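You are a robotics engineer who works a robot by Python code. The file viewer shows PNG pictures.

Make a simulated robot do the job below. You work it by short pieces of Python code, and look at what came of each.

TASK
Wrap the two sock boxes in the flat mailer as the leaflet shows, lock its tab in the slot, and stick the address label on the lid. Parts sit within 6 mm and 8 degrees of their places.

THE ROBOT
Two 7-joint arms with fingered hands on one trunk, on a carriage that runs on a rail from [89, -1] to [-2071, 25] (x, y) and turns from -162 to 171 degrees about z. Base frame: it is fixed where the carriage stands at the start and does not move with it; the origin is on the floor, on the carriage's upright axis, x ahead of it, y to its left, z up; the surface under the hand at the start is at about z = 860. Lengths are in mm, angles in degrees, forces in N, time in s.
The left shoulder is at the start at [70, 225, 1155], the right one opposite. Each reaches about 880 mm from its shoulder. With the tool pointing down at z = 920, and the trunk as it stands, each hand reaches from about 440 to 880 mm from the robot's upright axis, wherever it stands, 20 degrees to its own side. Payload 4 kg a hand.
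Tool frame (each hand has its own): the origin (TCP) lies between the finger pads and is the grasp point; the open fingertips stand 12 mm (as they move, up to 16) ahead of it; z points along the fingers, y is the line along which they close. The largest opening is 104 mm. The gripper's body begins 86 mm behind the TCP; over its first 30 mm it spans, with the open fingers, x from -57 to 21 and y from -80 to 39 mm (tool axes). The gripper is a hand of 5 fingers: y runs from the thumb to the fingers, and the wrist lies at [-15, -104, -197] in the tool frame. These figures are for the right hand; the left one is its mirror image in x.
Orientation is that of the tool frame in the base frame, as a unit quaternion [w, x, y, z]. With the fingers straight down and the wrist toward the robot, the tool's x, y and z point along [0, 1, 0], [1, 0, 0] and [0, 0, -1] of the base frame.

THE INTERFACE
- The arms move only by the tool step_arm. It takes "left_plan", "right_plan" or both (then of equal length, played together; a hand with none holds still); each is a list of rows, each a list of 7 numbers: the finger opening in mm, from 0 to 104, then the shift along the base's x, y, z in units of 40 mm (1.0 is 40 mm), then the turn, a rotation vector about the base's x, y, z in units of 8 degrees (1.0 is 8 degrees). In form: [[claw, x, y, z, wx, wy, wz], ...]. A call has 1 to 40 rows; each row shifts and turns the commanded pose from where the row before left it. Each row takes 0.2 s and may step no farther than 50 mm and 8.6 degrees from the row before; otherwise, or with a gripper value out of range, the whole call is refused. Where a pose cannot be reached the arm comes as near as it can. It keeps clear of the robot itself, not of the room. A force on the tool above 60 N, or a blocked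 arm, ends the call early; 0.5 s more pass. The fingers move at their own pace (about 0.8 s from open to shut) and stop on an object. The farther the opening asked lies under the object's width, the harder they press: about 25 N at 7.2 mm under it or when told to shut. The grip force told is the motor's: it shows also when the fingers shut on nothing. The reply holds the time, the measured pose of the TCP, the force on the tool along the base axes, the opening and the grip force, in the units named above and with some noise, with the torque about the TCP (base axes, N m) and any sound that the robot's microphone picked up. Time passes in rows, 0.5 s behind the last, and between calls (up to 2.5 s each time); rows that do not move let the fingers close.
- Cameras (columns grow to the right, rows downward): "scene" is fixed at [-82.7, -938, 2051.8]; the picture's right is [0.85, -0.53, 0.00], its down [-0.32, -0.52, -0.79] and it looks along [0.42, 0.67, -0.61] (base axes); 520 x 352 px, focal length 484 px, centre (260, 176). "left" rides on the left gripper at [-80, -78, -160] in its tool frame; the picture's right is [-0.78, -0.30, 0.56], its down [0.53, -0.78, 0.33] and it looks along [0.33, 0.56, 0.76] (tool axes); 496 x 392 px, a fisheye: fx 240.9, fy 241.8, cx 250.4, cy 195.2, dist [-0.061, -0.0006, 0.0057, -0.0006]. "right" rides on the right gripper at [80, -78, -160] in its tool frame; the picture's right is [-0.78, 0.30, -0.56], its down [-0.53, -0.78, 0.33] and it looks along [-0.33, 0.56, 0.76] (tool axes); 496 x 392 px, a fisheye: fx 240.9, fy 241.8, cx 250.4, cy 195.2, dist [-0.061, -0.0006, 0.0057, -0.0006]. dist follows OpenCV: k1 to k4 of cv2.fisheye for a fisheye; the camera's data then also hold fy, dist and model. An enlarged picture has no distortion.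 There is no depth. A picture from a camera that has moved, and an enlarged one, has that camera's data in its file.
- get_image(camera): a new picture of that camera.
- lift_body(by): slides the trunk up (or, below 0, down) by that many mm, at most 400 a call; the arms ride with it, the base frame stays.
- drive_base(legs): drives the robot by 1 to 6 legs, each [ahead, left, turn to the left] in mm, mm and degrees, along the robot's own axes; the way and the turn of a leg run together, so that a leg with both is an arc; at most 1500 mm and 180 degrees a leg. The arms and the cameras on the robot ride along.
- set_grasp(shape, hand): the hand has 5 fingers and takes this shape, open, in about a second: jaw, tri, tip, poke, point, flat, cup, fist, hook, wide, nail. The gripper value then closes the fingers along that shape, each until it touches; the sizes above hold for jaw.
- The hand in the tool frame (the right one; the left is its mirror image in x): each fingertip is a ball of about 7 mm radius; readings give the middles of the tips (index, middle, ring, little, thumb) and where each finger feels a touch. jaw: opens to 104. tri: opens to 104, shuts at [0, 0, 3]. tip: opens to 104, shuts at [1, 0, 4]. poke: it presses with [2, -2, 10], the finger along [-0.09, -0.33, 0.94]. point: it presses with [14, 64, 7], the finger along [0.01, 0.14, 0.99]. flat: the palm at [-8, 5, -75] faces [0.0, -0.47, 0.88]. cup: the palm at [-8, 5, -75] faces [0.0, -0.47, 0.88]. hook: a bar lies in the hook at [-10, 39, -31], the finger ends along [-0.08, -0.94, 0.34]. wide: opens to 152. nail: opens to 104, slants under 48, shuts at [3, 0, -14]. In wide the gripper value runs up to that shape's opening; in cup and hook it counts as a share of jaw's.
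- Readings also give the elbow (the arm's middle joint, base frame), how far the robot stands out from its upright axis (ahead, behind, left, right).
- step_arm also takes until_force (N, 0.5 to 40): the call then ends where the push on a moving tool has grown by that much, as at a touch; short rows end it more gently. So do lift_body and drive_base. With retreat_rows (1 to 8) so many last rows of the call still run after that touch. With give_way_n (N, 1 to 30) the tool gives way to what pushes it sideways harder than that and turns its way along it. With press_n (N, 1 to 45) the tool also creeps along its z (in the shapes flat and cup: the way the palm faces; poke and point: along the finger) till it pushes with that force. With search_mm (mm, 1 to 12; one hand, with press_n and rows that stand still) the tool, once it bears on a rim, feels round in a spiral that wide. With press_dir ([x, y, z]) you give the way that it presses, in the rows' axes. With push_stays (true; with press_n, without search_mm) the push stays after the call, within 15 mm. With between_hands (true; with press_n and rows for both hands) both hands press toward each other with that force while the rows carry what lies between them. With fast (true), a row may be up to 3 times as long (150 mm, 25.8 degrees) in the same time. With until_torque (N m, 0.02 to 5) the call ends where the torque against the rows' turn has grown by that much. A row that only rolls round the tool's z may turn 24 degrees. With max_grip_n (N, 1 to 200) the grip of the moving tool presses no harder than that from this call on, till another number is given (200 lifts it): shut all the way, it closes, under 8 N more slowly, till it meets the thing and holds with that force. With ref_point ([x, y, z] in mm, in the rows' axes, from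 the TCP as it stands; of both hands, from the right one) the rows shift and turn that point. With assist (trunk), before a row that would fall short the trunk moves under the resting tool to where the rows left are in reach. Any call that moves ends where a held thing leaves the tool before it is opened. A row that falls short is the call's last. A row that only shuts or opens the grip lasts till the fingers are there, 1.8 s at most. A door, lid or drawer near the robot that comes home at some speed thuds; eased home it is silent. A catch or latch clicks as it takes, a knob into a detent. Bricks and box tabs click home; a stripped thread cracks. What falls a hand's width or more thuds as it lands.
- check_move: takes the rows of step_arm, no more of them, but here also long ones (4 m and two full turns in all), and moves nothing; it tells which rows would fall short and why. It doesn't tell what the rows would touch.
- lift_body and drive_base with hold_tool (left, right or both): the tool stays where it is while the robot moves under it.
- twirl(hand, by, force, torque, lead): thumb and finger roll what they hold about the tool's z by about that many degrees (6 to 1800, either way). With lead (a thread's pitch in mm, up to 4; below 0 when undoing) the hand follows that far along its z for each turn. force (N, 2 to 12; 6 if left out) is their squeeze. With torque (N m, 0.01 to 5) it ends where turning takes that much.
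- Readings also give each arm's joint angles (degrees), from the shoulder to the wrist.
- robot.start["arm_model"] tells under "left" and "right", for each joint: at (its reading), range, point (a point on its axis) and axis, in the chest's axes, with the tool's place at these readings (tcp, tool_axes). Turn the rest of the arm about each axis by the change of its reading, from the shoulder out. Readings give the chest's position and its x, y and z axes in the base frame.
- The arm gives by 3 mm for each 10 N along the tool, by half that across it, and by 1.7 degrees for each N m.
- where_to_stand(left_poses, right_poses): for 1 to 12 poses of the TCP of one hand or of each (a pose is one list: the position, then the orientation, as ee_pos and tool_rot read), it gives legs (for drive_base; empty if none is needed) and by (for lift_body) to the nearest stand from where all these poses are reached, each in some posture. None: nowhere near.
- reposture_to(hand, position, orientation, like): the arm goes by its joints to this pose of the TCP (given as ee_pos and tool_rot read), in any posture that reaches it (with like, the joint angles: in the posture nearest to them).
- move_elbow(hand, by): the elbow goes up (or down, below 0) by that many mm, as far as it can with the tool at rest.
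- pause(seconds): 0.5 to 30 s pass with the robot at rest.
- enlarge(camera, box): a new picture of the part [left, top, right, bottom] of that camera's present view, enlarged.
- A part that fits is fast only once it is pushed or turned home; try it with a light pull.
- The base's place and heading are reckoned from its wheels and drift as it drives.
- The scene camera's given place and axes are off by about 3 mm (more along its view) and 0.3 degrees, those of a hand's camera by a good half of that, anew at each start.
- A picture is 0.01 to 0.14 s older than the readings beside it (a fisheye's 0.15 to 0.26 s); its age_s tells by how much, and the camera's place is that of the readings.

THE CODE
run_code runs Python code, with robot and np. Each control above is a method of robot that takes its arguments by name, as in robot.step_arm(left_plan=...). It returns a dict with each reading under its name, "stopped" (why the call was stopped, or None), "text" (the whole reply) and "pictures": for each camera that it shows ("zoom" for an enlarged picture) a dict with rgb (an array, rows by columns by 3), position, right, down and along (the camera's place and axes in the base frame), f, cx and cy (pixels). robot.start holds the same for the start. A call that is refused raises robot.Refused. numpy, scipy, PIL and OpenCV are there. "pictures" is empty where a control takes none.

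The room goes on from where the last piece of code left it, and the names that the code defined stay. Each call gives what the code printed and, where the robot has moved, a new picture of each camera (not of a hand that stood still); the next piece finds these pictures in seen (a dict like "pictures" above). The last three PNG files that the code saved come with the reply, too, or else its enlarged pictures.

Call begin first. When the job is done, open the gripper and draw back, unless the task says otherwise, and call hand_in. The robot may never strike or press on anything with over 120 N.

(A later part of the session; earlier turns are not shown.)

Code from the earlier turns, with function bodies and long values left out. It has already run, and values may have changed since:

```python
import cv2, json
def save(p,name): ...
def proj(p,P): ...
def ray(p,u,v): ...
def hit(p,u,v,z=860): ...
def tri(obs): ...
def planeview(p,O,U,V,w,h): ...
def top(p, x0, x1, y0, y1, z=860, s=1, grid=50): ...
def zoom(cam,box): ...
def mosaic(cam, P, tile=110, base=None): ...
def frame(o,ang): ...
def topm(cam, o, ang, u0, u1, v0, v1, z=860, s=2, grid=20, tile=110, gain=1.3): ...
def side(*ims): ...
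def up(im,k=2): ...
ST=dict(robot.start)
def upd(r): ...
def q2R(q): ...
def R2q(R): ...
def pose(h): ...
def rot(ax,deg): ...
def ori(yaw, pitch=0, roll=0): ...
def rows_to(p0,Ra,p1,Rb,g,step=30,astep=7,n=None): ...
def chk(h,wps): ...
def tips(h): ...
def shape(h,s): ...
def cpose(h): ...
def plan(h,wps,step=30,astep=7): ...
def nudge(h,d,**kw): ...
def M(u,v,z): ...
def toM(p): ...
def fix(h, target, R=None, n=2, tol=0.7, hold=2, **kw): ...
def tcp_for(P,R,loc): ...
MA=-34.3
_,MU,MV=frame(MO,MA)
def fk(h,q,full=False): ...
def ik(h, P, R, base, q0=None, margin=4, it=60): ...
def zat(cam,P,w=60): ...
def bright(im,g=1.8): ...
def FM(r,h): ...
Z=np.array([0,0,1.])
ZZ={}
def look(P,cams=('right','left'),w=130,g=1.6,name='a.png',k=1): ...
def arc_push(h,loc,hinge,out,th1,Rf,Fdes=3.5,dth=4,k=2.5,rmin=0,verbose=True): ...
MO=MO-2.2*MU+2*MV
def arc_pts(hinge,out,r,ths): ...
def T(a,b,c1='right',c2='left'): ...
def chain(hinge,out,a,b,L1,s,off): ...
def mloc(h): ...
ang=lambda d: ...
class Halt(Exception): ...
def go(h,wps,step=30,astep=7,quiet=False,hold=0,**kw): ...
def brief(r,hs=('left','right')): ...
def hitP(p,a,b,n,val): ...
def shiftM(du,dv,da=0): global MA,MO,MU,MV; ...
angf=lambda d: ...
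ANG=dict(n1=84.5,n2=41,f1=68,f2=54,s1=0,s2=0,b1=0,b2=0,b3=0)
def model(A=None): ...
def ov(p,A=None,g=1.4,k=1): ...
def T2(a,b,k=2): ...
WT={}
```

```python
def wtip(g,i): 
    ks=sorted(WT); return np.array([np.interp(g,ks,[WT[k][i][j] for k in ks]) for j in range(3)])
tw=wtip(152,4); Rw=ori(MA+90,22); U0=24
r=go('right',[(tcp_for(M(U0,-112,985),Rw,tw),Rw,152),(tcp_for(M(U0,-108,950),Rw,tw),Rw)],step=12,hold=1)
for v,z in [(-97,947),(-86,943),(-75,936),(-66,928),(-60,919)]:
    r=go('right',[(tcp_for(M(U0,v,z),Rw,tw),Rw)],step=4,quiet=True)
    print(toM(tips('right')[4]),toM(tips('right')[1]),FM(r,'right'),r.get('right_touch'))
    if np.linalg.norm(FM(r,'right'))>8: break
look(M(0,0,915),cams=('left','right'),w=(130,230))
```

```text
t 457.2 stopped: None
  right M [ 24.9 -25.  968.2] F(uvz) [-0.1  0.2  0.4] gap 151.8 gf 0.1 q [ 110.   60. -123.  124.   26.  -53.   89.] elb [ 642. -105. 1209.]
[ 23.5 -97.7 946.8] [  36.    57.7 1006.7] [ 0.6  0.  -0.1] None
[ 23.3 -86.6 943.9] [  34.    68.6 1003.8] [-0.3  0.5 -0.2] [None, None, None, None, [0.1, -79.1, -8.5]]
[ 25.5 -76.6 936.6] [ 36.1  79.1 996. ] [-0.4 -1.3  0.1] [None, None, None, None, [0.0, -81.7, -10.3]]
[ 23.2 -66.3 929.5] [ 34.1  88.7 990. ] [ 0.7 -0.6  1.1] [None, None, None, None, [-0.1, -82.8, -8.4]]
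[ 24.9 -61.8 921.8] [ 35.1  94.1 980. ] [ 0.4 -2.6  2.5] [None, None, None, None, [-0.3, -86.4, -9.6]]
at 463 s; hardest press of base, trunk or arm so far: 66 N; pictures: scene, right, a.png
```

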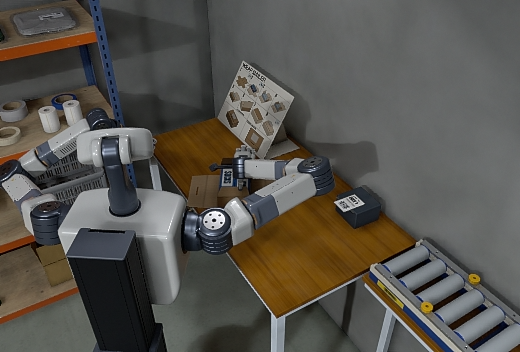

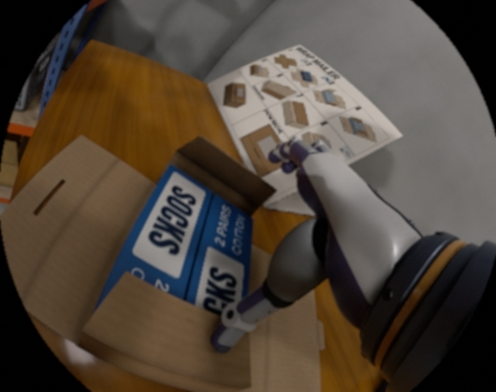

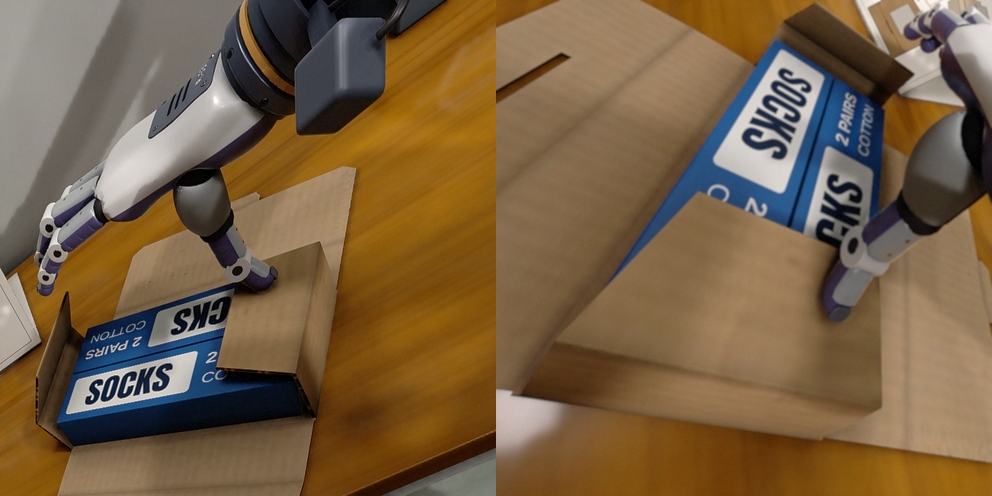

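```python
print(hitP(ZZ['left'],47,376,MU,-49),hitP(ZZ['left'],36,421,MU,-61),toM(hit(ZZ['left'],72,446,862)),toM(hit(ZZ['left'],314,416,862)))
Rw=ori(MA+90,15)
r=go('right',[(tcp_for(M(U0,-58,919),Rw,tw),Rw)],step=4,astep=2,hold=1)
print(toM(tips('right')))
look(M(0,60,925),cams=('left','right'),w=(80,130))
```

```text
[-49.   88.9 947. ] [-61.  119.4 908.6] [-58.2 103.9 862. ] [-61.  -99.9 862. ]
t 463.9 stopped: None
  right M [ 25.2  27.6 927. ] F(uvz) [-0.6 -0.4  2.2] gap 151.8 gf 0.0 q [ 106.   51. -123.  109.   36.  -45.   84.] elb [ 644.  -47. 1212.]
  | right_touch: [-, -, -, -, [0.6, -85.5, -9.1]]
[[ 18.8 104.  961.5]
 [ 35.9 104.1 960. ]
 [ 54.1 104.  964.1]
 [ 70.8  93.4 982.9]
 [ 24.7 -57.6 921.4]]
at 464 s; hardest press of base, trunk or arm so far: 66 N; pictures: scene, right, a.png
```

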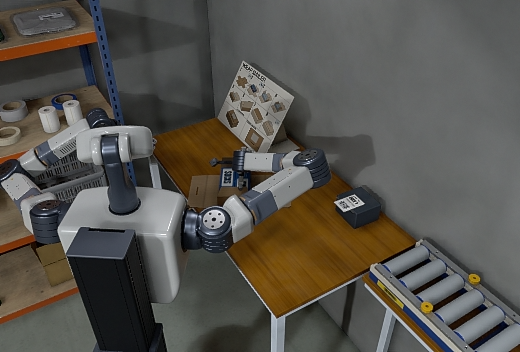

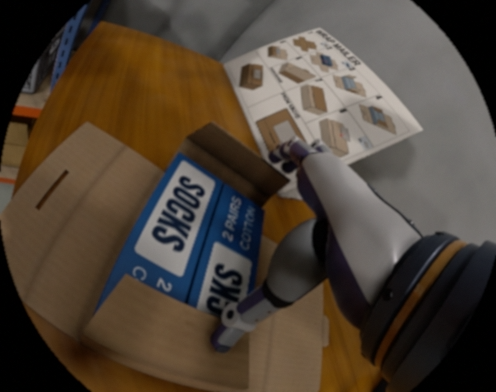

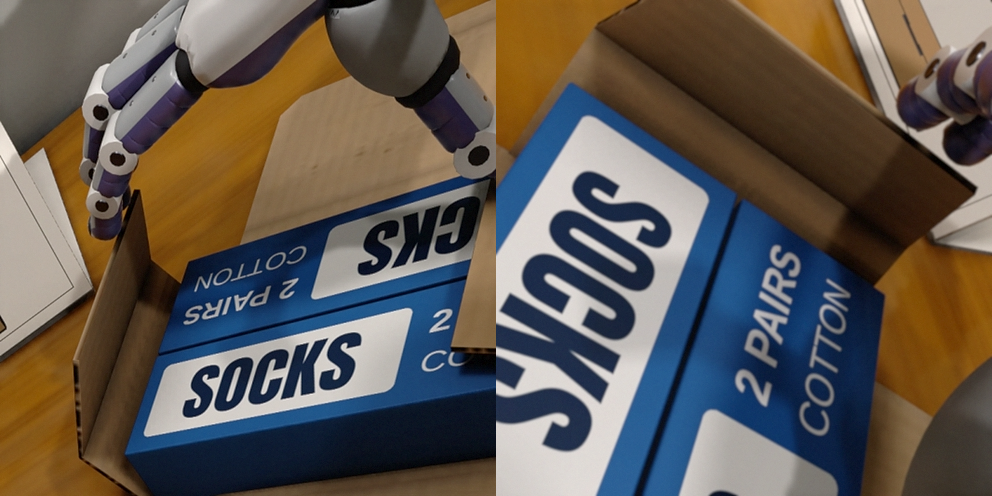

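```python
for pit,g in [(11,152),(8.5,148),(7.5,140),(6,133),(3.5,126),(0.8,121)]:
    Rw=ori(MA+90,pit)
    r=go('right',[(tcp_for(M(U0,-60,918.5),Rw,wtip(g,4)),Rw,g)],step=3,astep=1.5,quiet=True,hold=1,max_grip_n=30)
    print(pit,g,toM(tips('right')[4]),toM(tips('right')[1]),FM(r,'right'),r.get('right_touch'))
    if np.linalg.norm(FM(r,'right'))>12: break
look(M(0,0,915),cams=('left','right'),w=(130,230))
```

```text
11 152 [ 22.6 -59.1 920.4] [ 34.4 105.7 953.1] [-0.3  1.1  5.1] [[6.3, 81.6, -7.9], [-11.1, 82.1, -7.8], None, None, [0.1, -84.0, -7.8]]
8.5 148 [ 25.7 -54.9 916.9] [ 36.  100.1 939. ] [-0.3  1.   1.7] [None, None, [-27.5, 70.5, -5.0], None, [-0.3, -78.3, -3.9]]
7.5 140 [ 23.3 -57.1 918. ] [ 33.5  94.3 939.3] [0.2 0.7 2.8] [[6.0, 70.5, -5.3], None, None, None, [0.5, -75.6, -2.2]]
6 133 [ 22.7 -59.5 917.7] [ 33.5  86.1 932.3] [-0.6 -0.4  3.1] [[4.9, 68.1, -1.4], None, None, None, [0.4, -72.0, 1.4]]
3.5 126 [ 23.2 -54.  919.1] [ 34.6  79.5 926.9] [0.9 0.7 3.8] [[5.5, 66.2, 2.2], [-11.6, 67.5, 3.4], None, None, [-3.4, -69.7, 4.4]]
0.8 121 [ 23.8 -49.5 915.7] [ 34.7  72.3 918.7] [ 0.2 -0.3  4.9] [None, [-8.8, 68.3, 6.5], None, None, [4.2, -63.1, 8.9]]
at 472 s; hardest press of base, trunk or arm so far: 66 N; pictures: scene, right, a.png
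```

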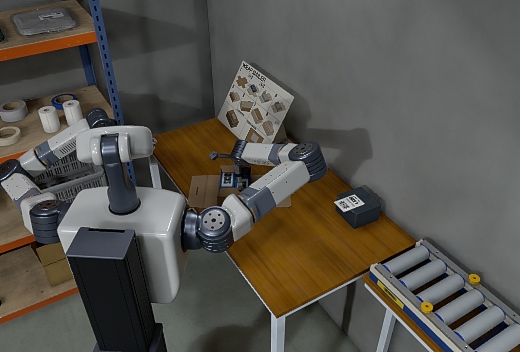

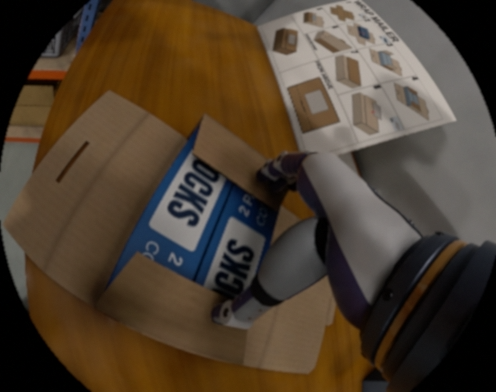

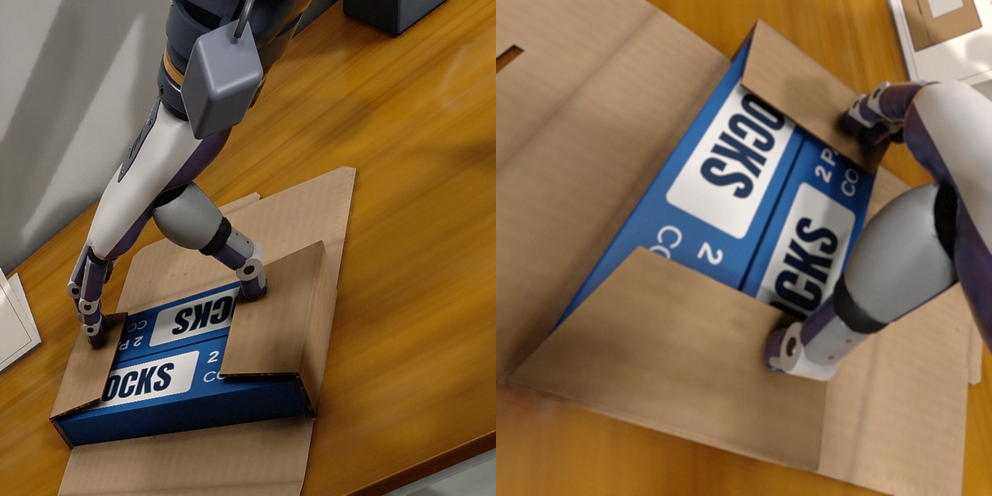

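```python
brief(ST,('right',)); print(mloc('right'))
L=ZZ['left']
print('near',toM(hit(L,314,416,862)),hitP(L,299,374,MU,-61),hitP(L,220,374,MU,-49))
print('far',toM(hit(L,72,446,862)),hitP(L,50,416,MU,-61),hitP(L,100,400,MU,-49))
save(topm('right',MO[:2],MA,-80,80,-130,130,z=910,s=3.5,grid=10),'b.png')
save(topm('left',MO[:2],MA,-80,80,-130,130,z=910,s=3.5,grid=10),'c.png')
```

```text
t 471.5 stopped: None
  right M [ 23.6   7.9 916.5] F(uvz) [ 0.  -0.1  0.2] gap 119.4 gf 2.6 q [ 109.   48. -124.  104.   60.  -47.   68.] elb [ 635.  -36. 1229.]
  | right_touch: [-, [-8.8, 68.3, 6.5], -, -, [4.2, -63.1, 8.9]]
[[  5.9  62.1  -0.6]
 [-11.2  64.4  -1.1]
 [-26.5  72.   -7.8]
 [-42.6  62.  -23.3]
 [ -0.1 -57.4  -0.1]]
near [ -61. -100.  862.] [-61.  -94.6 906.8] [-49.  -43.5 909. ]
far [-58.1 103.9 862. ] [-61.  101.6 911.7] [-49.   55.6 907.1]
at 472 s; hardest press of base, trunk or arm so far: 66 N; pictures: b.png, c.png
```

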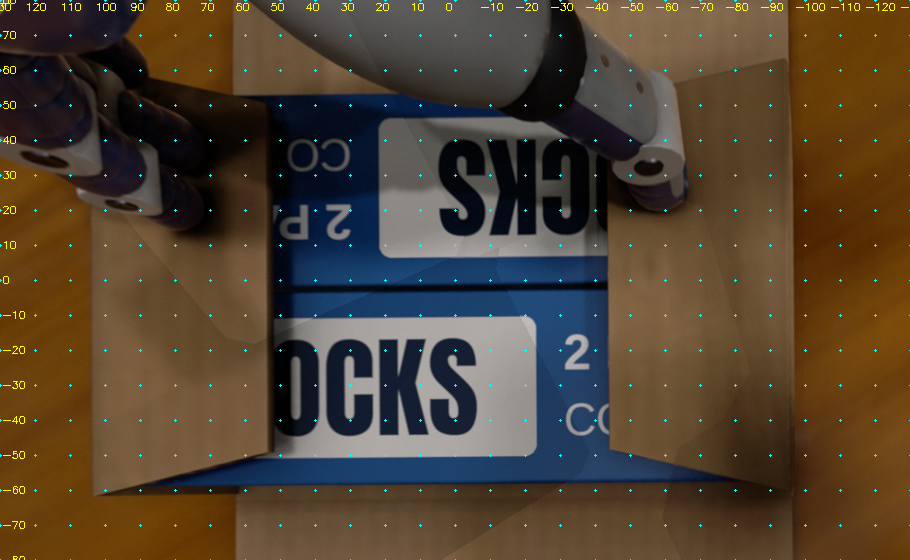

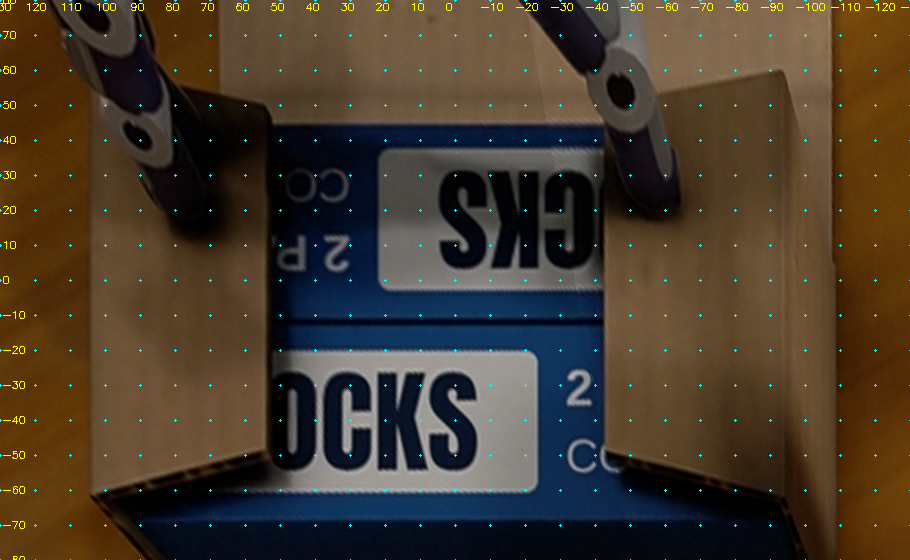

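```python
shiftM(1,2)
r=nudge('right',-MV*2.5,step=1.5,quiet=True)
r=go('right',[(None,None)],hold=8,press_n=10,push_stays=True)
print(toM(tips('right')))
Rl=ori(MA+10,25); tl=np.array([-1,-32.3,-14.3])
chk('left',[(tcp_for(M(-215,-95,900),Rl,tl),Rl,48),(tcp_for(M(-195,-95,850),Rl,tl),Rl,48)])
r=go('left',[(tcp_for(M(-230,-95,960),Rl,tl),Rl,48),(tcp_for(M(-205,-95,895),Rl,tl),Rl,48)],step=20,hold=2)
save(topm('left',(410,375),0,-40,60,-70,70,z=861.5,s=6,grid=10),'a.png')
look(M(0,0,915),cams=('left','right'),w=(130,230),name='b.png')
```

```text
t 475.4 stopped: None
  right M [ 22.4   3.5 913.1] F(uvz) [ 0.  -0.1  7. ] gap 121.7 gf 1.9 q [ 108.   48. -124.  104.   59.  -46.   69.] elb [ 638.  -37. 1226.]
  | right_touch: [-, [-8.5, 70.6, 7.3], -, -, [3.4, -73.7, 3.6]]
[[ 16.4  69.8 916.6]
 [ 33.3  70.7 916.1]
 [ 48.9  76.1 923. ]
 [ 63.8  64.7 937. ]
 [ 23.2 -62.1 914.2]]
every row is in reach
left fingertips at the last pose, as now bent (base frame): [[444.0, 366.0, 875.0], [405.0, 392.0, 890.0], [405.0, 410.0, 896.0], [406.0, 421.0, 902.0], [391.0, 387.0, 849.0]]
t 479.3 stopped: None
  left M [-169.   -88.   896.3] F(uvz) [-0.2 -0.  -0.2] gap 47.5 gf 0.2 q [ 51.  34. -63. 105.  81. -40. -23.] elb [-63. 481. 985.]
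  | right_touch: [-, [-8.5, 70.4, 6.7], -, -, [2.7, -72.8, 3.3]]
at 479 s; hardest press of base, trunk or arm so far: 66 N; pictures: scene, right, left, a.png, b.png
```

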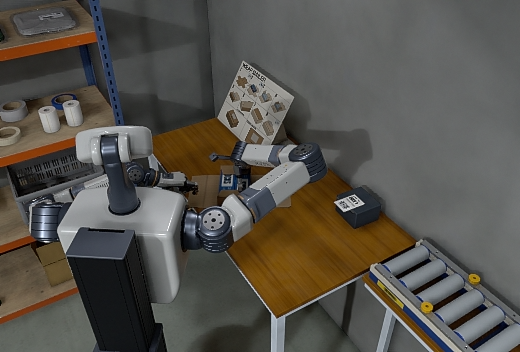

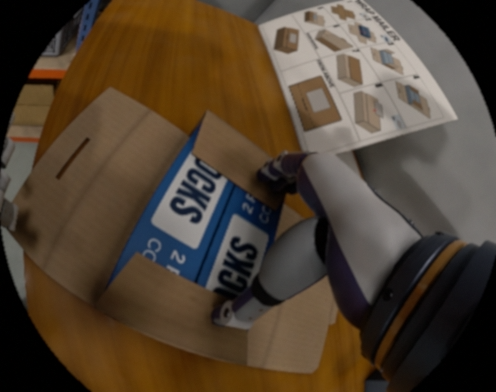

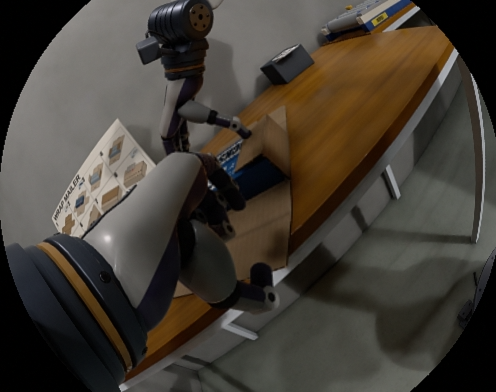

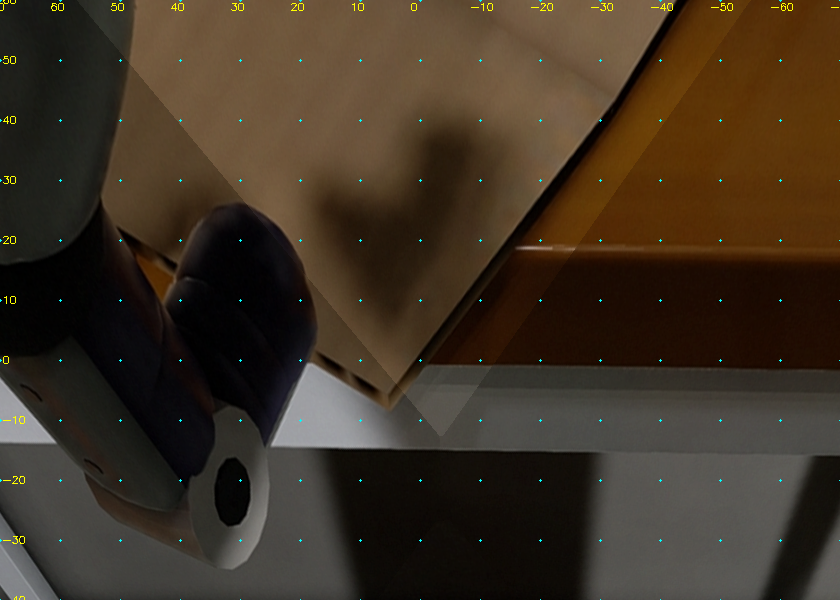

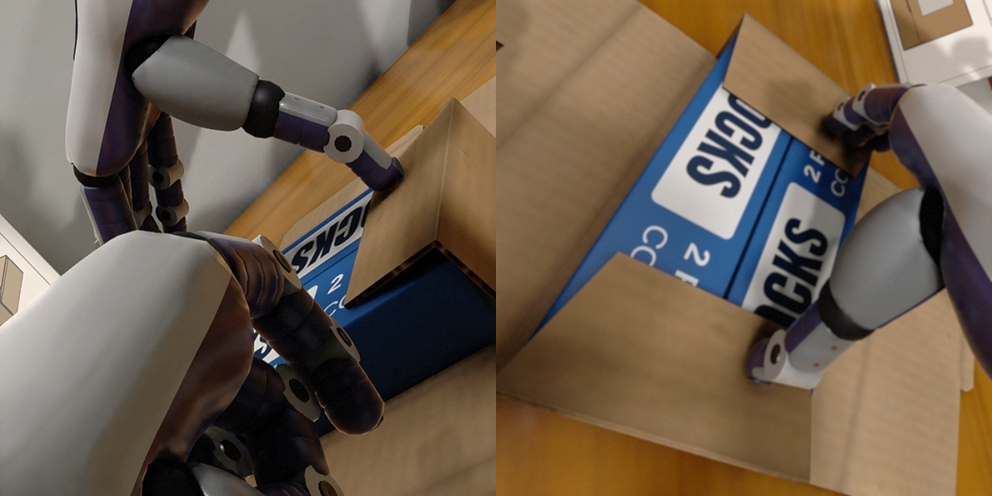

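```python
r=go('left',[(tcp_for([380,393,870],Rl,tl),Rl),(tcp_for([380,393,850.5],Rl,tl),Rl)],step=8,hold=1,until_force=3)
print(tips('left')[[0,4]])
r=go('left',[(tcp_for([412,382,850.5],Rl,tl),Rl)],step=4,until_force=2.5)
print(tips('left')[[0,4]])
for P in ([412,382,860],[415,381,872],[420,380,884]):
    r=go('left',[(tcp_for(P,Rl,tl),Rl)],step=4,quiet=True)
    print(toM(tips('left')[4]),FM(r,'left'),r.get('left_touch'))
look(M(-160,-80,885),cams=('left','right'),w=(150,150))
```

```text
t 481.6 stopped: None
  left M [-167.1  -89.   851.1] F(uvz) [ 0.4  0.3 -0.3] gap 47.5 gf 0.0 q [ 48.  34. -66. 102.  81. -37. -28.] elb [-61. 473. 970.]
  | right_touch: [-, [-8.3, 70.6, 8.0], -, -, [3.2, -73.7, 3.2]]
[[435.5 368.8 876.2]
 [383.1 390.8 850.8]]
t 483.8 stopped: None
  left M [-134.5  -80.5  850.8] F(uvz) [ 0.5 -0.3  0.7] gap 47.5 gf 0.0 q [ 50.  28. -66.  97.  79. -37. -26.] elb [-30. 470. 968.]
  | right_touch: [-, [-9.0, 70.3, 6.8], -, -, [2.8, -74.1, 2.7]]
[[467.7 358.7 875.9]
 [415.3 380.7 850.5]]
[-168.1  -86.   860.2] [ 0.  -0.6 -1.7] [None, None, None, None, [-0.9, -27.7, -20.5]]
[-164.3  -87.3  871.9] [-2.1 -0.1 -0.6] [None, None, None, None, [-0.4, -28.1, -18.9]]
[-160.7  -85.1  884.6] [-1.5 -0.7 -1.4] [None, None, None, None, [-0.7, -27.4, -19.8]]
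at 487 s; hardest press of base, trunk or arm so far: 66 N; pictures: scene, left, a.png
```

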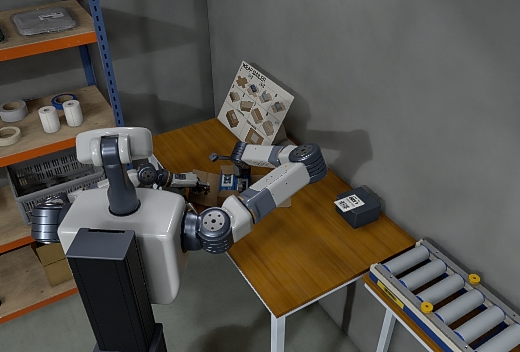

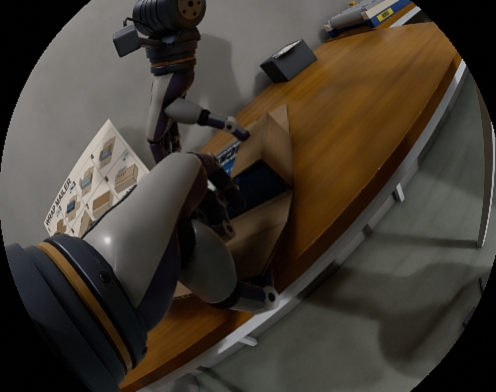

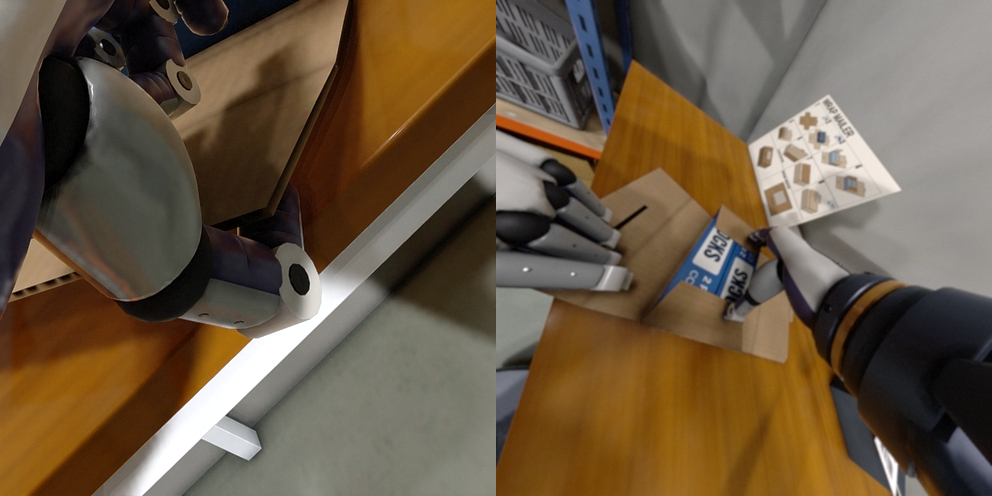

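```python
for a,b,v,yw in [(14,13,-65,8),(17,14,-40,5),(20,15,-15,2),(24,16,10,0),(32,17,15,0),(42,17,15,0),(52,17,15,0),(62,17,15,0),(72,17,15,0)]:
    Rl=ori(MA+yw,25)
    r=go('left',[(tcp_for(chain(M(-63.25,v,861.5),-MU,a,b,52,50,8.5),Rl,tl),Rl)],step=7,astep=3,quiet=True)
    print(a,toM(tips('left')[4]),FM(r,'left'),r.get('left_touch'),r['left_elbow'])
    if np.linalg.norm(FM(r,'left'))>7: break
look(M(-70,-30,915),cams=('left','right'),w=(200,200))
```

```text
14 [-159.4  -64.   887.8] [-0.1 -1.7 -2.2] [None, None, None, None, [-2.3, -26.9, -18.2]] [-8.2, 473.0, 980.0]
17 [-158.2  -38.9  893.4] [-1.1 -1.8 -2.7] [None, None, None, None, [-1.0, -26.6, -17.6]] [11.8, 476.6, 987.4]
20 [-155.4  -15.6  900.7] [-1.7 -2.4 -2.5] [None, None, None, None, [-0.7, -26.7, -17.9]] [33.0, 477.1, 995.1]
24 [-152.4   11.   908.4] [-1.4 -1.2 -2.1] [None, None, None, None, [-1.4, -27.3, -17.1]] [58.6, 468.5, 1007.1]
32 [-144.6   16.9  920.9] [-1.6 -1.7 -1.7] [None, None, None, None, [0.8, -26.3, -16.5]] [68.8, 468.5, 1012.6]
42 [-132.3   16.6  934.9] [-1.7 -1.3 -3.4] [None, None, None, None, [-0.8, -25.2, -16.0]] [77.5, 467.8, 1019.5]
52 [-120.1   18.4  945.7] [-0.6  0.1 -2.3] [None, None, None, None, [-0.9, -26.0, -14.0]] [88.5, 467.5, 1022.0]
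62 [-104.    16.9  953.3] [-2.  -0.8 -0.5] [None, None, None, None, [0.5, -25.7, -12.2]] [101.7, 464.3, 1032.9]
72 [-85.9  16.4 959.8] [-1.7 -0.1 -0.6] [None, None, None, None, [1.4, -26.3, -6.1]] [113.4, 458.9, 1041.0]
at 497 s; hardest press of base, trunk or arm so far: 66 N; pictures: scene, left, a.png
```

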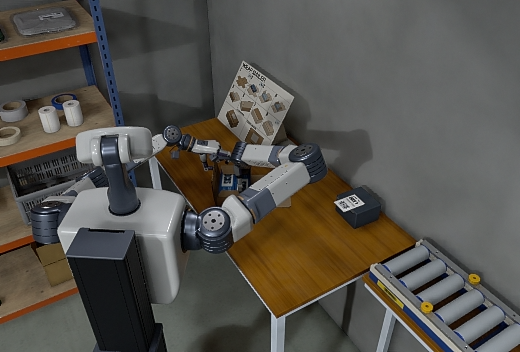

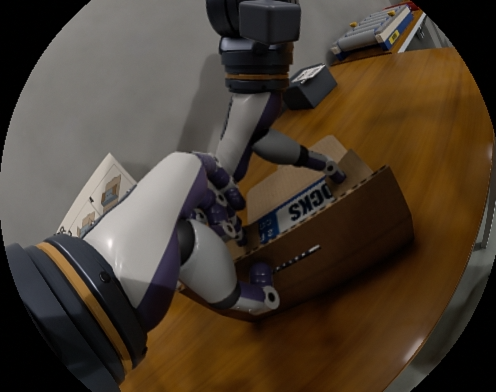

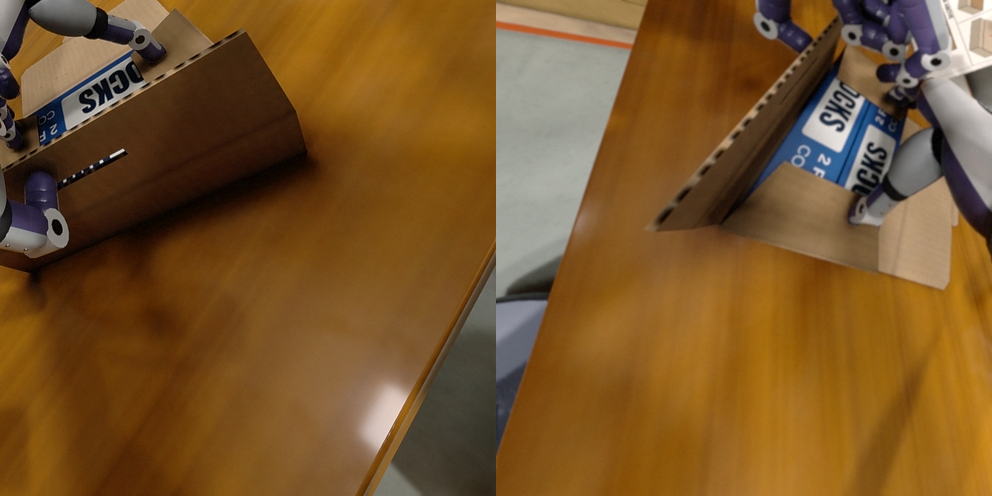

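```python
Rl=ori(MA,25)
r=go('left',[(tcp_for(M(-105,15,958),Rl,tl),Rl),(tcp_for(M(-135,15,958),Rl,tl),Rl),(tcp_for(M(-190,5,975),Rl,tl),Rl)],step=10,quiet=True)
r=shape('left','poke'); pkl=mloc('left')[0]; print(mloc('left'))
Rq=ori(MA,40)
r=go('left',[(tcp_for(M(-185,-10,950),Rq,pkl),Rq)],step=10,hold=2)
look(M(-110,-20,915),cams=('left','right'),w=(220,230))
save(side(ov(ZZ['left'],dict(n1=92,n2=92,f1=92,f2=92,s1=42,s2=0,b1=0,b2=0,b3=0)),ov(ZZ['right'],dict(n1=92,n2=92,f1=92,f2=92,s1=42,s2=0,b1=0,b2=0,b3=0))),'a.png')
```

```text
[[ -2.1   6.6   5.2]
 [  9.2  -2.7 -43.8]
 [ 24.5  -7.1 -49. ]
 [ 37.9  -8.8 -56.1]
 [ -9.9   0.1 -38.4]]
t 503.1 stopped: None
  left M [-192.8   -7.   947.5] F(uvz) [-0.2 -0.1 -0.2] gap 0.0 gf 0.0 q [ 50.  27. -46.  81. 115. -56. -64.] elb [-24. 468. 971.]
  | right_touch: [-, [-9.4, 71.7, 6.2], -, -, [2.4, -75.4, 3.5]]
at 503 s; hardest press of base, trunk or arm so far: 66 N; pictures: scene, left, a.png
```

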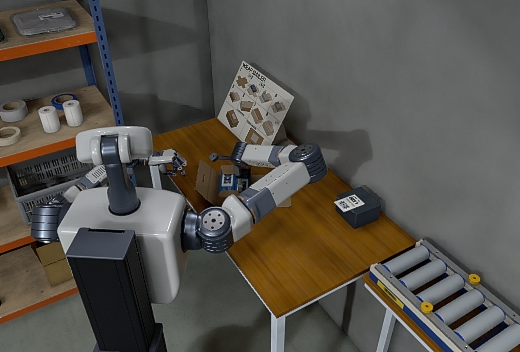

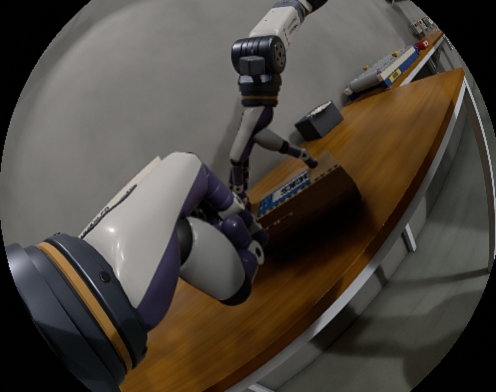

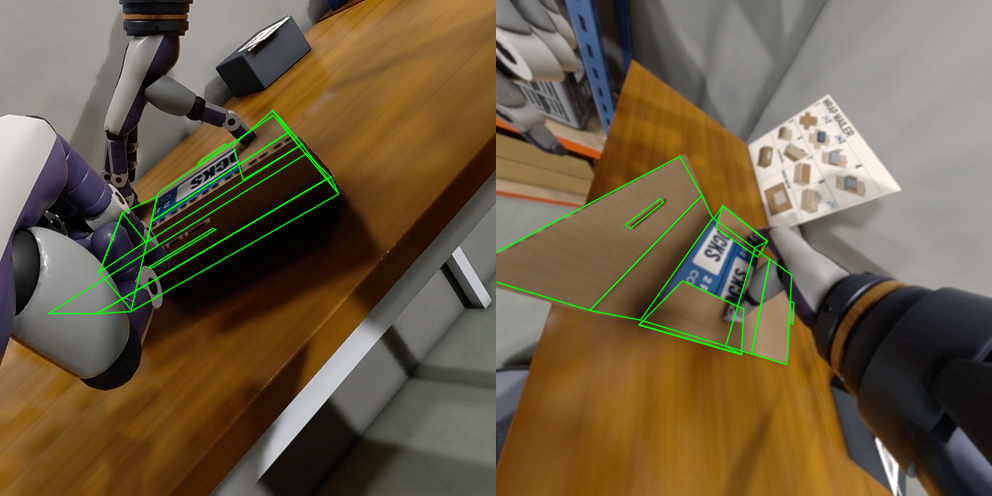

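```python
V0=-10
r=go('left',[(tcp_for(M(-175,V0,920),Rq,pkl),Rq),(tcp_for(M(-156,V0,921),Rq,pkl),Rq)],step=8,quiet=True)
path=[M(-140,V0,934),M(-123,V0,945),M(-108,V0,951)]+[chain(M(-63.25,V0,861.5),-MU,a,b,52,45,9.5) for a,b in [(70,15),(80,16),(88,18),(91,27),(91,40),(91,53),(91,66),(91,78),(91,86)]]
for P in path:
    r=go('left',[(tcp_for(P,Rq,pkl),Rq)],step=5,quiet=True)
    print(toM(tips('left')[0]),FM(r,'left'),r.get('left_touch'),r.get('right_touch'))
    if np.linalg.norm(FM(r,'left'))>11: break
look(M(-30,-20,905),cams=('left','right'),w=(200,230))
```

```text
[-146.5  -10.   931.8] [-0.1  0.6  0.3] None [None, [-8.8, 71.8, 6.3], None, None, [2.9, -75.5, 2.6]]
[-130.1   -9.6  942.1] [-0.5  0.8  1.4] [[-4.3, 9.4, -9.6], None, None, None, None] [None, [-8.7, 72.0, 6.8], None, None, [3.1, -75.7, 3.3]]
[-110.4   -7.3  948.3] [-1.  -0.1  0. ] [[-5.0, 9.7, 3.7], None, None, None, None] [None, [-7.9, 71.8, 6.3], None, None, [4.0, -75.2, 3.2]]
[-97.   -9.1 952.3] [-1.9  0.4 -1.2] [[-4.9, 10.6, 4.1], None, None, None, None] [None, [-7.8, 71.9, 5.5], None, None, [2.9, -74.4, 2.9]]
[-87.5 -11.1 955. ] [-2.1 -0.1  1.2] [[-3.1, 12.6, -11.1], None, None, None, None] [None, [-7.8, 71.8, 5.5], None, None, [2.8, -75.2, 3.6]]
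[-75.7 -11.2 953. ] [-2.  -0.3 -0.7] [[-6.5, -0.9, 2.7], None, None, None, None] [None, [-8.4, 72.2, 6.2], None, None, [3.2, -75.2, 2.3]]
[-65.5 -11.  952.5] [-2.3  0.7  0.6] [[-6.7, -1.3, 2.3], None, None, None, None] [None, [-7.6, 72.1, 5.9], None, None, [2.8, -75.4, 3.1]]
[-60.6 -11.1 951. ] [-6.4  0.   3.9] [[-7.3, -9.0, 2.6], None, None, None, None] [None, [-7.6, 72.3, 6.2], None, None, [2.2, -75.4, 3.0]]
[-48.9 -10.8 944.6] [-7.3 -1.6  4.1] [[-7.8, -6.1, 3.8], None, None, None, None] [None, [-8.3, 71.5, 6.7], None, None, [1.6, -76.6, 3.5]]
[-41.6  -9.9 937.4] [-5.3 -0.7  6. ] [[-6.6, -7.0, 4.2], None, None, None, None] [None, [-8.4, 71.7, 5.5], None, None, [2.2, -76.0, 3.1]]
[-38.  -10.7 930.2] [-5.3 -0.4  6.9] [[-4.7, -10.7, 3.1], None, None, None, None] [None, [-8.3, 72.5, 6.0], None, None, [1.8, -76.2, 3.6]]
[-35.  -11.2 924.6] [-5.3 -0.1  6.3] [[-4.8, -10.8, 2.7], None, None, None, None] [None, [-7.4, 73.1, 6.2], None, None, [2.1, -76.3, 3.3]]
at 520 s; hardest press of base, trunk or arm so far: 66 N; pictures: scene, left, a.png
```

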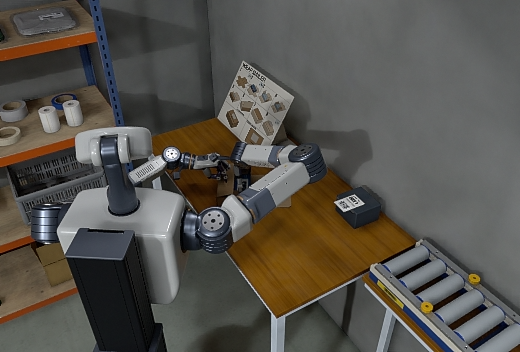

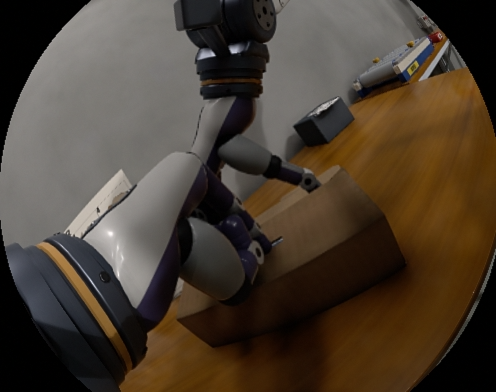

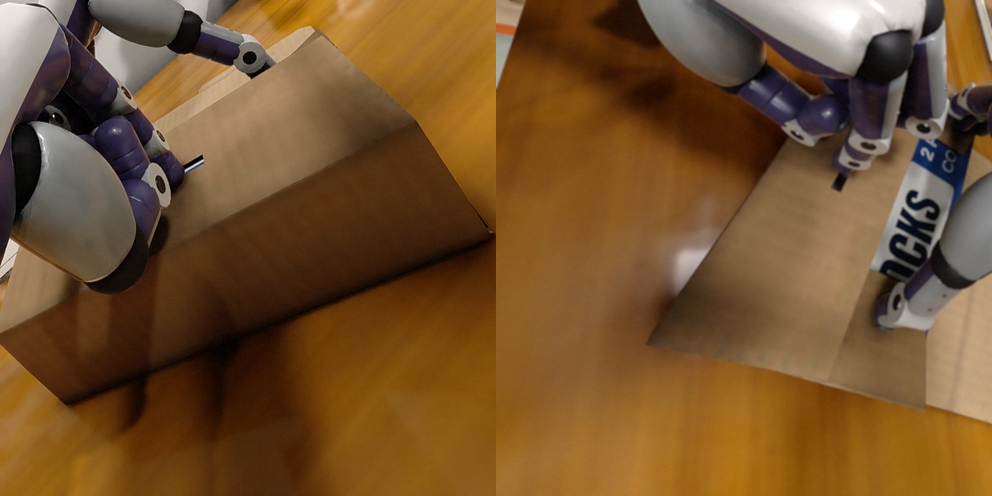

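```python
r=nudge('left',-Z*3.5-MU*3,step=2,hold=2); print(toM(tips('left')[0]))
r=nudge('left',Z*10-MU*12,step=4,quiet=True)
r=go('left',[(tcp_for(M(-65,V0,955),Rq,pkl),Rq),(tcp_for(M(-125,V0,975),Rq,pkl),Rq),(tcp_for(M(-150,V0,1000),ori(MA,25),pkl),ori(MA,25))],step=8,quiet=True)
r=shape('left','jaw')
r=go('left',[(None,None,84)],hold=3); JL=mloc('left'); print(JL)
look(M(-60,-20,915),cams=('left','right'),w=(200,230))
A_=dict(n1=92,n2=92,f1=92,f2=92,s1=61,s2=58,b1=0,b2=0,b3=0)
save(side(ov(ZZ['left'],A_),ov(ZZ['right'],A_)),'a.png')
```

```text
t 521.0 stopped: None
  left M [-29.   -7.2 925.4] F(uvz) [-4.1 -1.5  7.2] gap 0.0 gf 0.0 q [ 55.   6. -54.  65. 108. -47. -65.] elb [ 96. 428. 973.]
  | left_touch: [[-5.0, -10.1, 2.8], -, -, -, -]
  | right_touch: [-, [-8.2, 72.8, 5.9], -, -, [1.9, -75.5, 2.3]]
[-34.3 -10.8 920.6]
t 529.3 stopped: None
  left M [-156.7   -6.3 1002. ] F(uvz) [-0.   0.1 -0. ] gap 84.7 gf 0.0 q [ 67.  24. -58.  82. 104. -58. -44.] elb [  18.  499. 1048.]
  | right_touch: [-, [-7.9, 72.6, 5.8], -, -, [2.7, -76.2, 2.8]]
[[ -5.8  47.3   6.3]
 [ 11.7  49.    4.4]
 [ 27.2  50.4   0.1]
 [ 43.8  52.3 -15.7]
 [ -0.2 -44.1   4.4]]
at 529 s; hardest press of base, trunk or arm so far: 66 N; pictures: scene, left, a.png
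```

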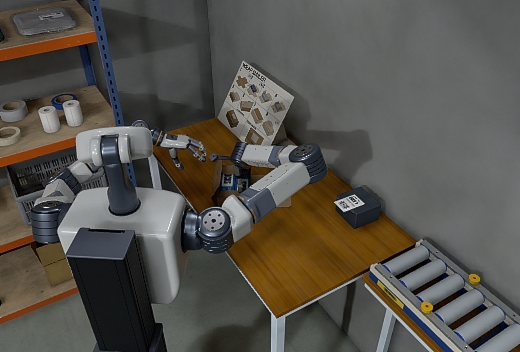

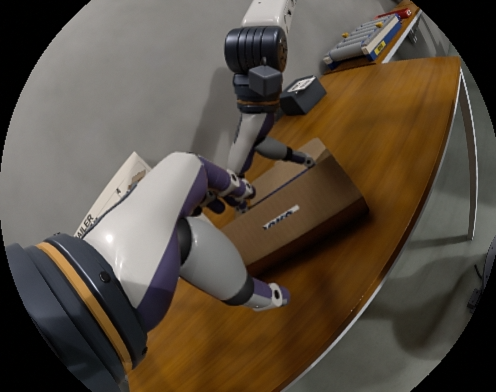

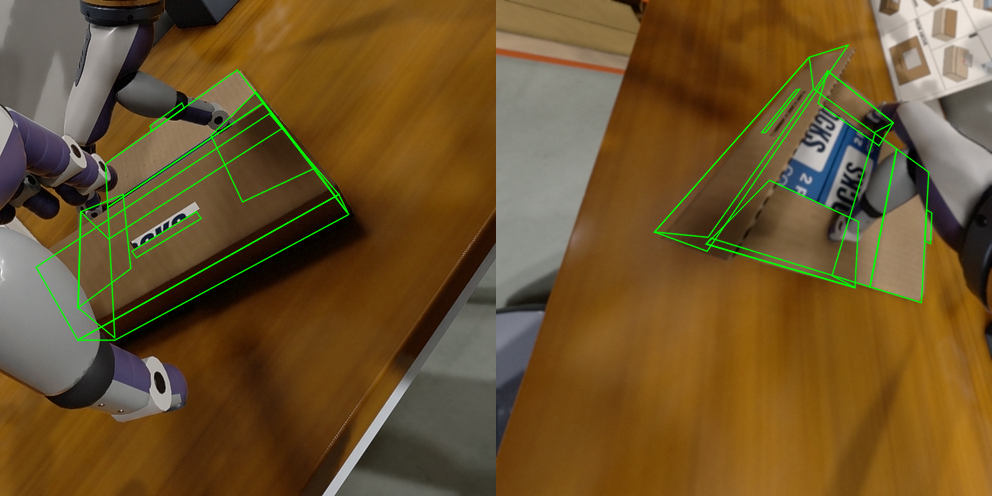

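```python
look(M(-65,-95,905),cams=('left','right'),w=(110,130),g=1.8,k=1.5)
```

```text
at 529 s; hardest press of base, trunk or arm so far: 66 N; pictures: a.png
```

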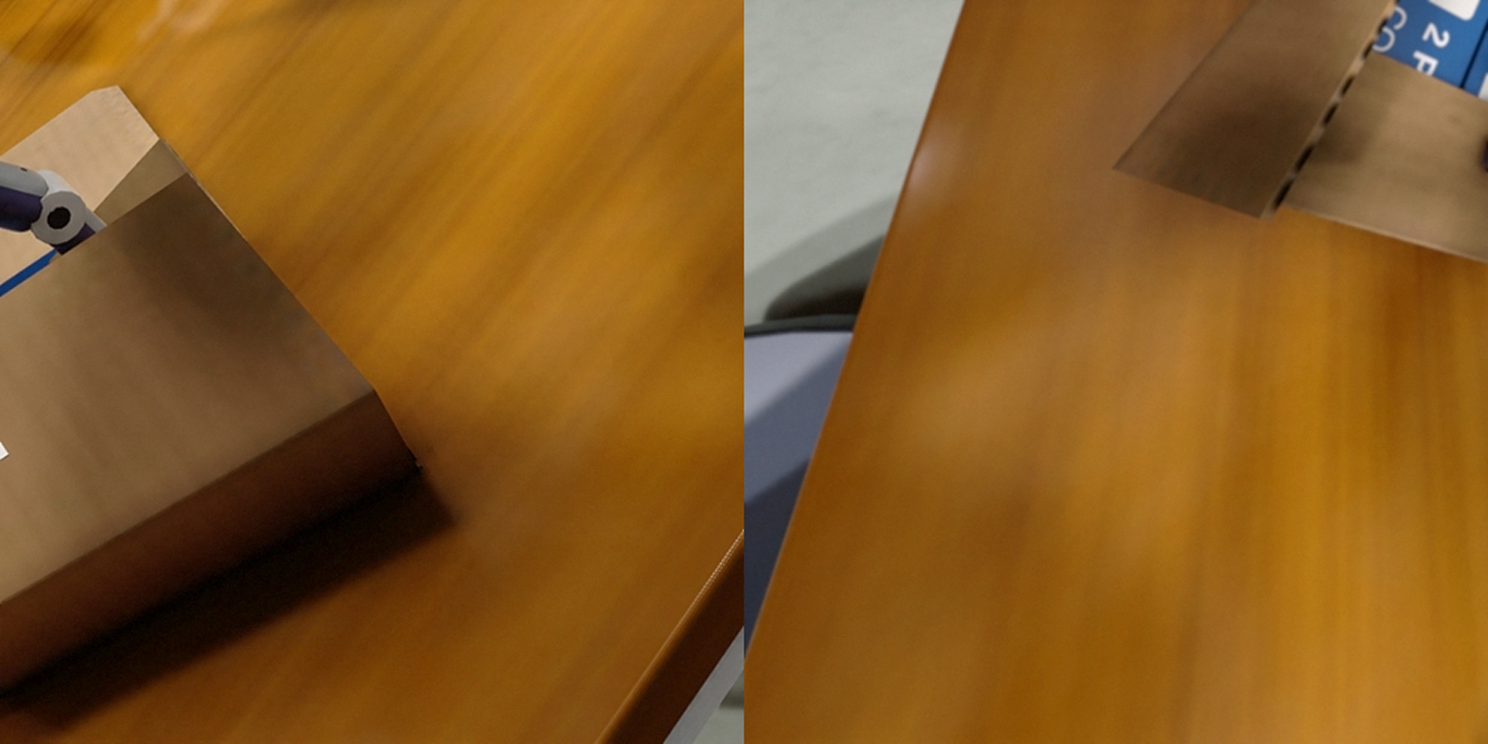

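```python
def T3(a,b,k=1.5):
    X,e=tri([(ZZ['left'],a[0]/k,a[1]/k),(ZZ['right'],b[0]/k-496,b[1]/k)]); return toM(X),np.array(e)
a=T3((189,173),(1259,217)); b=T3((374,390),(1115,168)); c=toM(hit(ZZ['left'],418/1.5,464/1.5,861)); print(a,b,c)
angs=lambda d: np.degrees(np.arctan2(d[2],-d[0]))
print(angs(b[0]-c),angs(a[0]-b[0]))
save(topm('right',MO[:2],MA,40,240,-130,130,z=863,s=3.5,grid=10),'a.png')
```

```text
(array([-49.4, -96.8, 961.2]), array([0.7, 0.7])) (array([ -82.6, -102.9,  908.4]), array([0.3, 0.3])) [ -63.5 -104.   861. ]
68.0410432126415 122.16622649920319
at 529 s; hardest press of base, trunk or arm so far: 66 N; pictures: a.png
```

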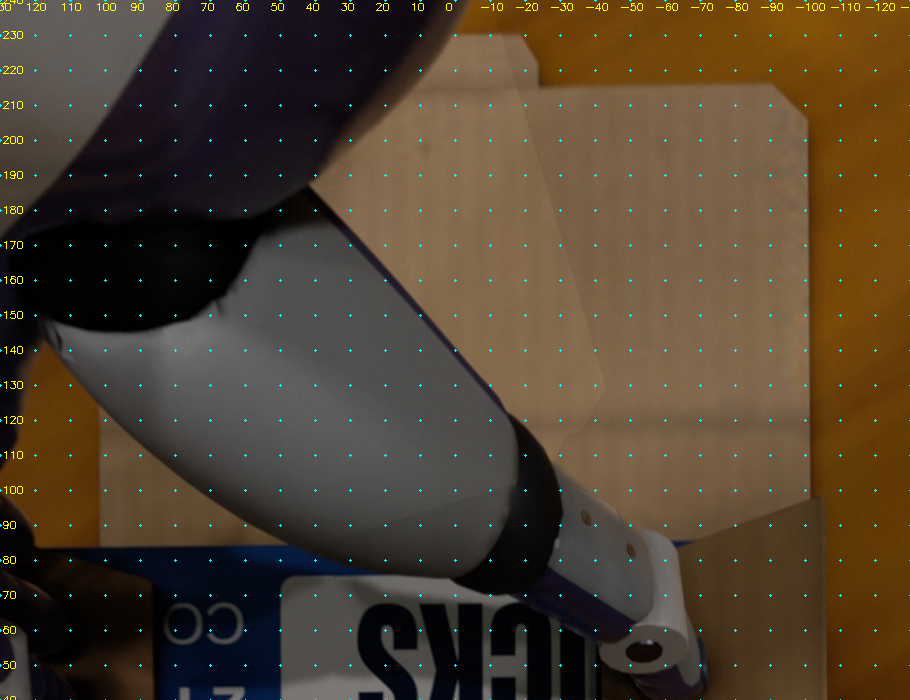

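```python
shiftM(0.7,0,0.4)
Rh=ori(MA,25)@rot('y',-7); jl=JL[0]
print((JL@Rh.T)[:,2])
V0=6
r=go('left',[(tcp_for(M(-115,V0,965),Rh,jl),Rh),(tcp_for(M(-95,V0,934),Rh,jl),Rh)],step=8,hold=1)
print(toM(tips('left')))
for a,b,s in [(68,54,23),(76,56,22),(84,59,20.5),(90,63,19.5),(90,72,18),(90,81,17),(90,88,16)]:
    r=go('left',[(tcp_for(chain(M(-63.25,V0,861.5),-MU,a,b,52,s,8.5),Rh,jl),Rh)],step=3,quiet=True)
    print(a,b,toM(tips('left')[0]),FM(r,'left'),r.get('left_touch'))
    if np.linalg.norm(FM(r,'left'))>24: break
look(M(-40,-30,905),cams=('left','right'),w=(180,200))
```

```text
[ 15.   15.5  18.2  31.4 -22.6]
t 532.2 stopped: None
  left M [-138.3   13.4  917.1] F(uvz) [-0.3 -0.8 -0.2] gap 82.2 gf 0.1 q [ 62.  15. -57.  63. 108. -63. -57.] elb [  65.  473. 1015.]
  | right_touch: [-, [-8.5, 73.2, 6.2], -, -, [3.1, -76.4, 3.4]]
[[ -92.6    6.4  934.6]
 [ -92.1   23.8  933. ]
 [ -91.    40.1  935.4]
 [ -96.2   57.5  947.1]
 [-182.9   13.7  893.9]]
68 54 [-76.3   6.3 935.2] [-0.2  0.9  1.1] [None, [14.5, 49.7, 11.3], None, None, None]
76 56 [-65.9   5.2 936.4] [-1.3 -0.1  2.7] [None, [14.2, 50.1, 12.0], None, None, None]
84 59 [-57.7   6.5 935. ] [-1.2  0.1  1.6] [None, [15.2, 49.0, 10.7], None, None, None]
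90 63 [-50.    7.3 932.6] [-2.5  0.6  1.5] [None, [16.1, 49.8, 11.6], None, None, None]
90 72 [-46.9   6.4 931.1] [-2.4  0.2  3.9] [None, [15.9, 51.0, 11.9], None, None, None]
90 81 [-46.3   6.9 928.9] [-2.8  0.3  4.1] [None, [15.6, 51.2, 10.7], None, None, None]
90 88 [-46.5   6.6 927.4] [-2.8  0.9  5.8] [None, [15.4, 50.3, 11.2], None, None, None]
at 540 s; hardest press of base, trunk or arm so far: 66 N; pictures: scene, left, a.png
```

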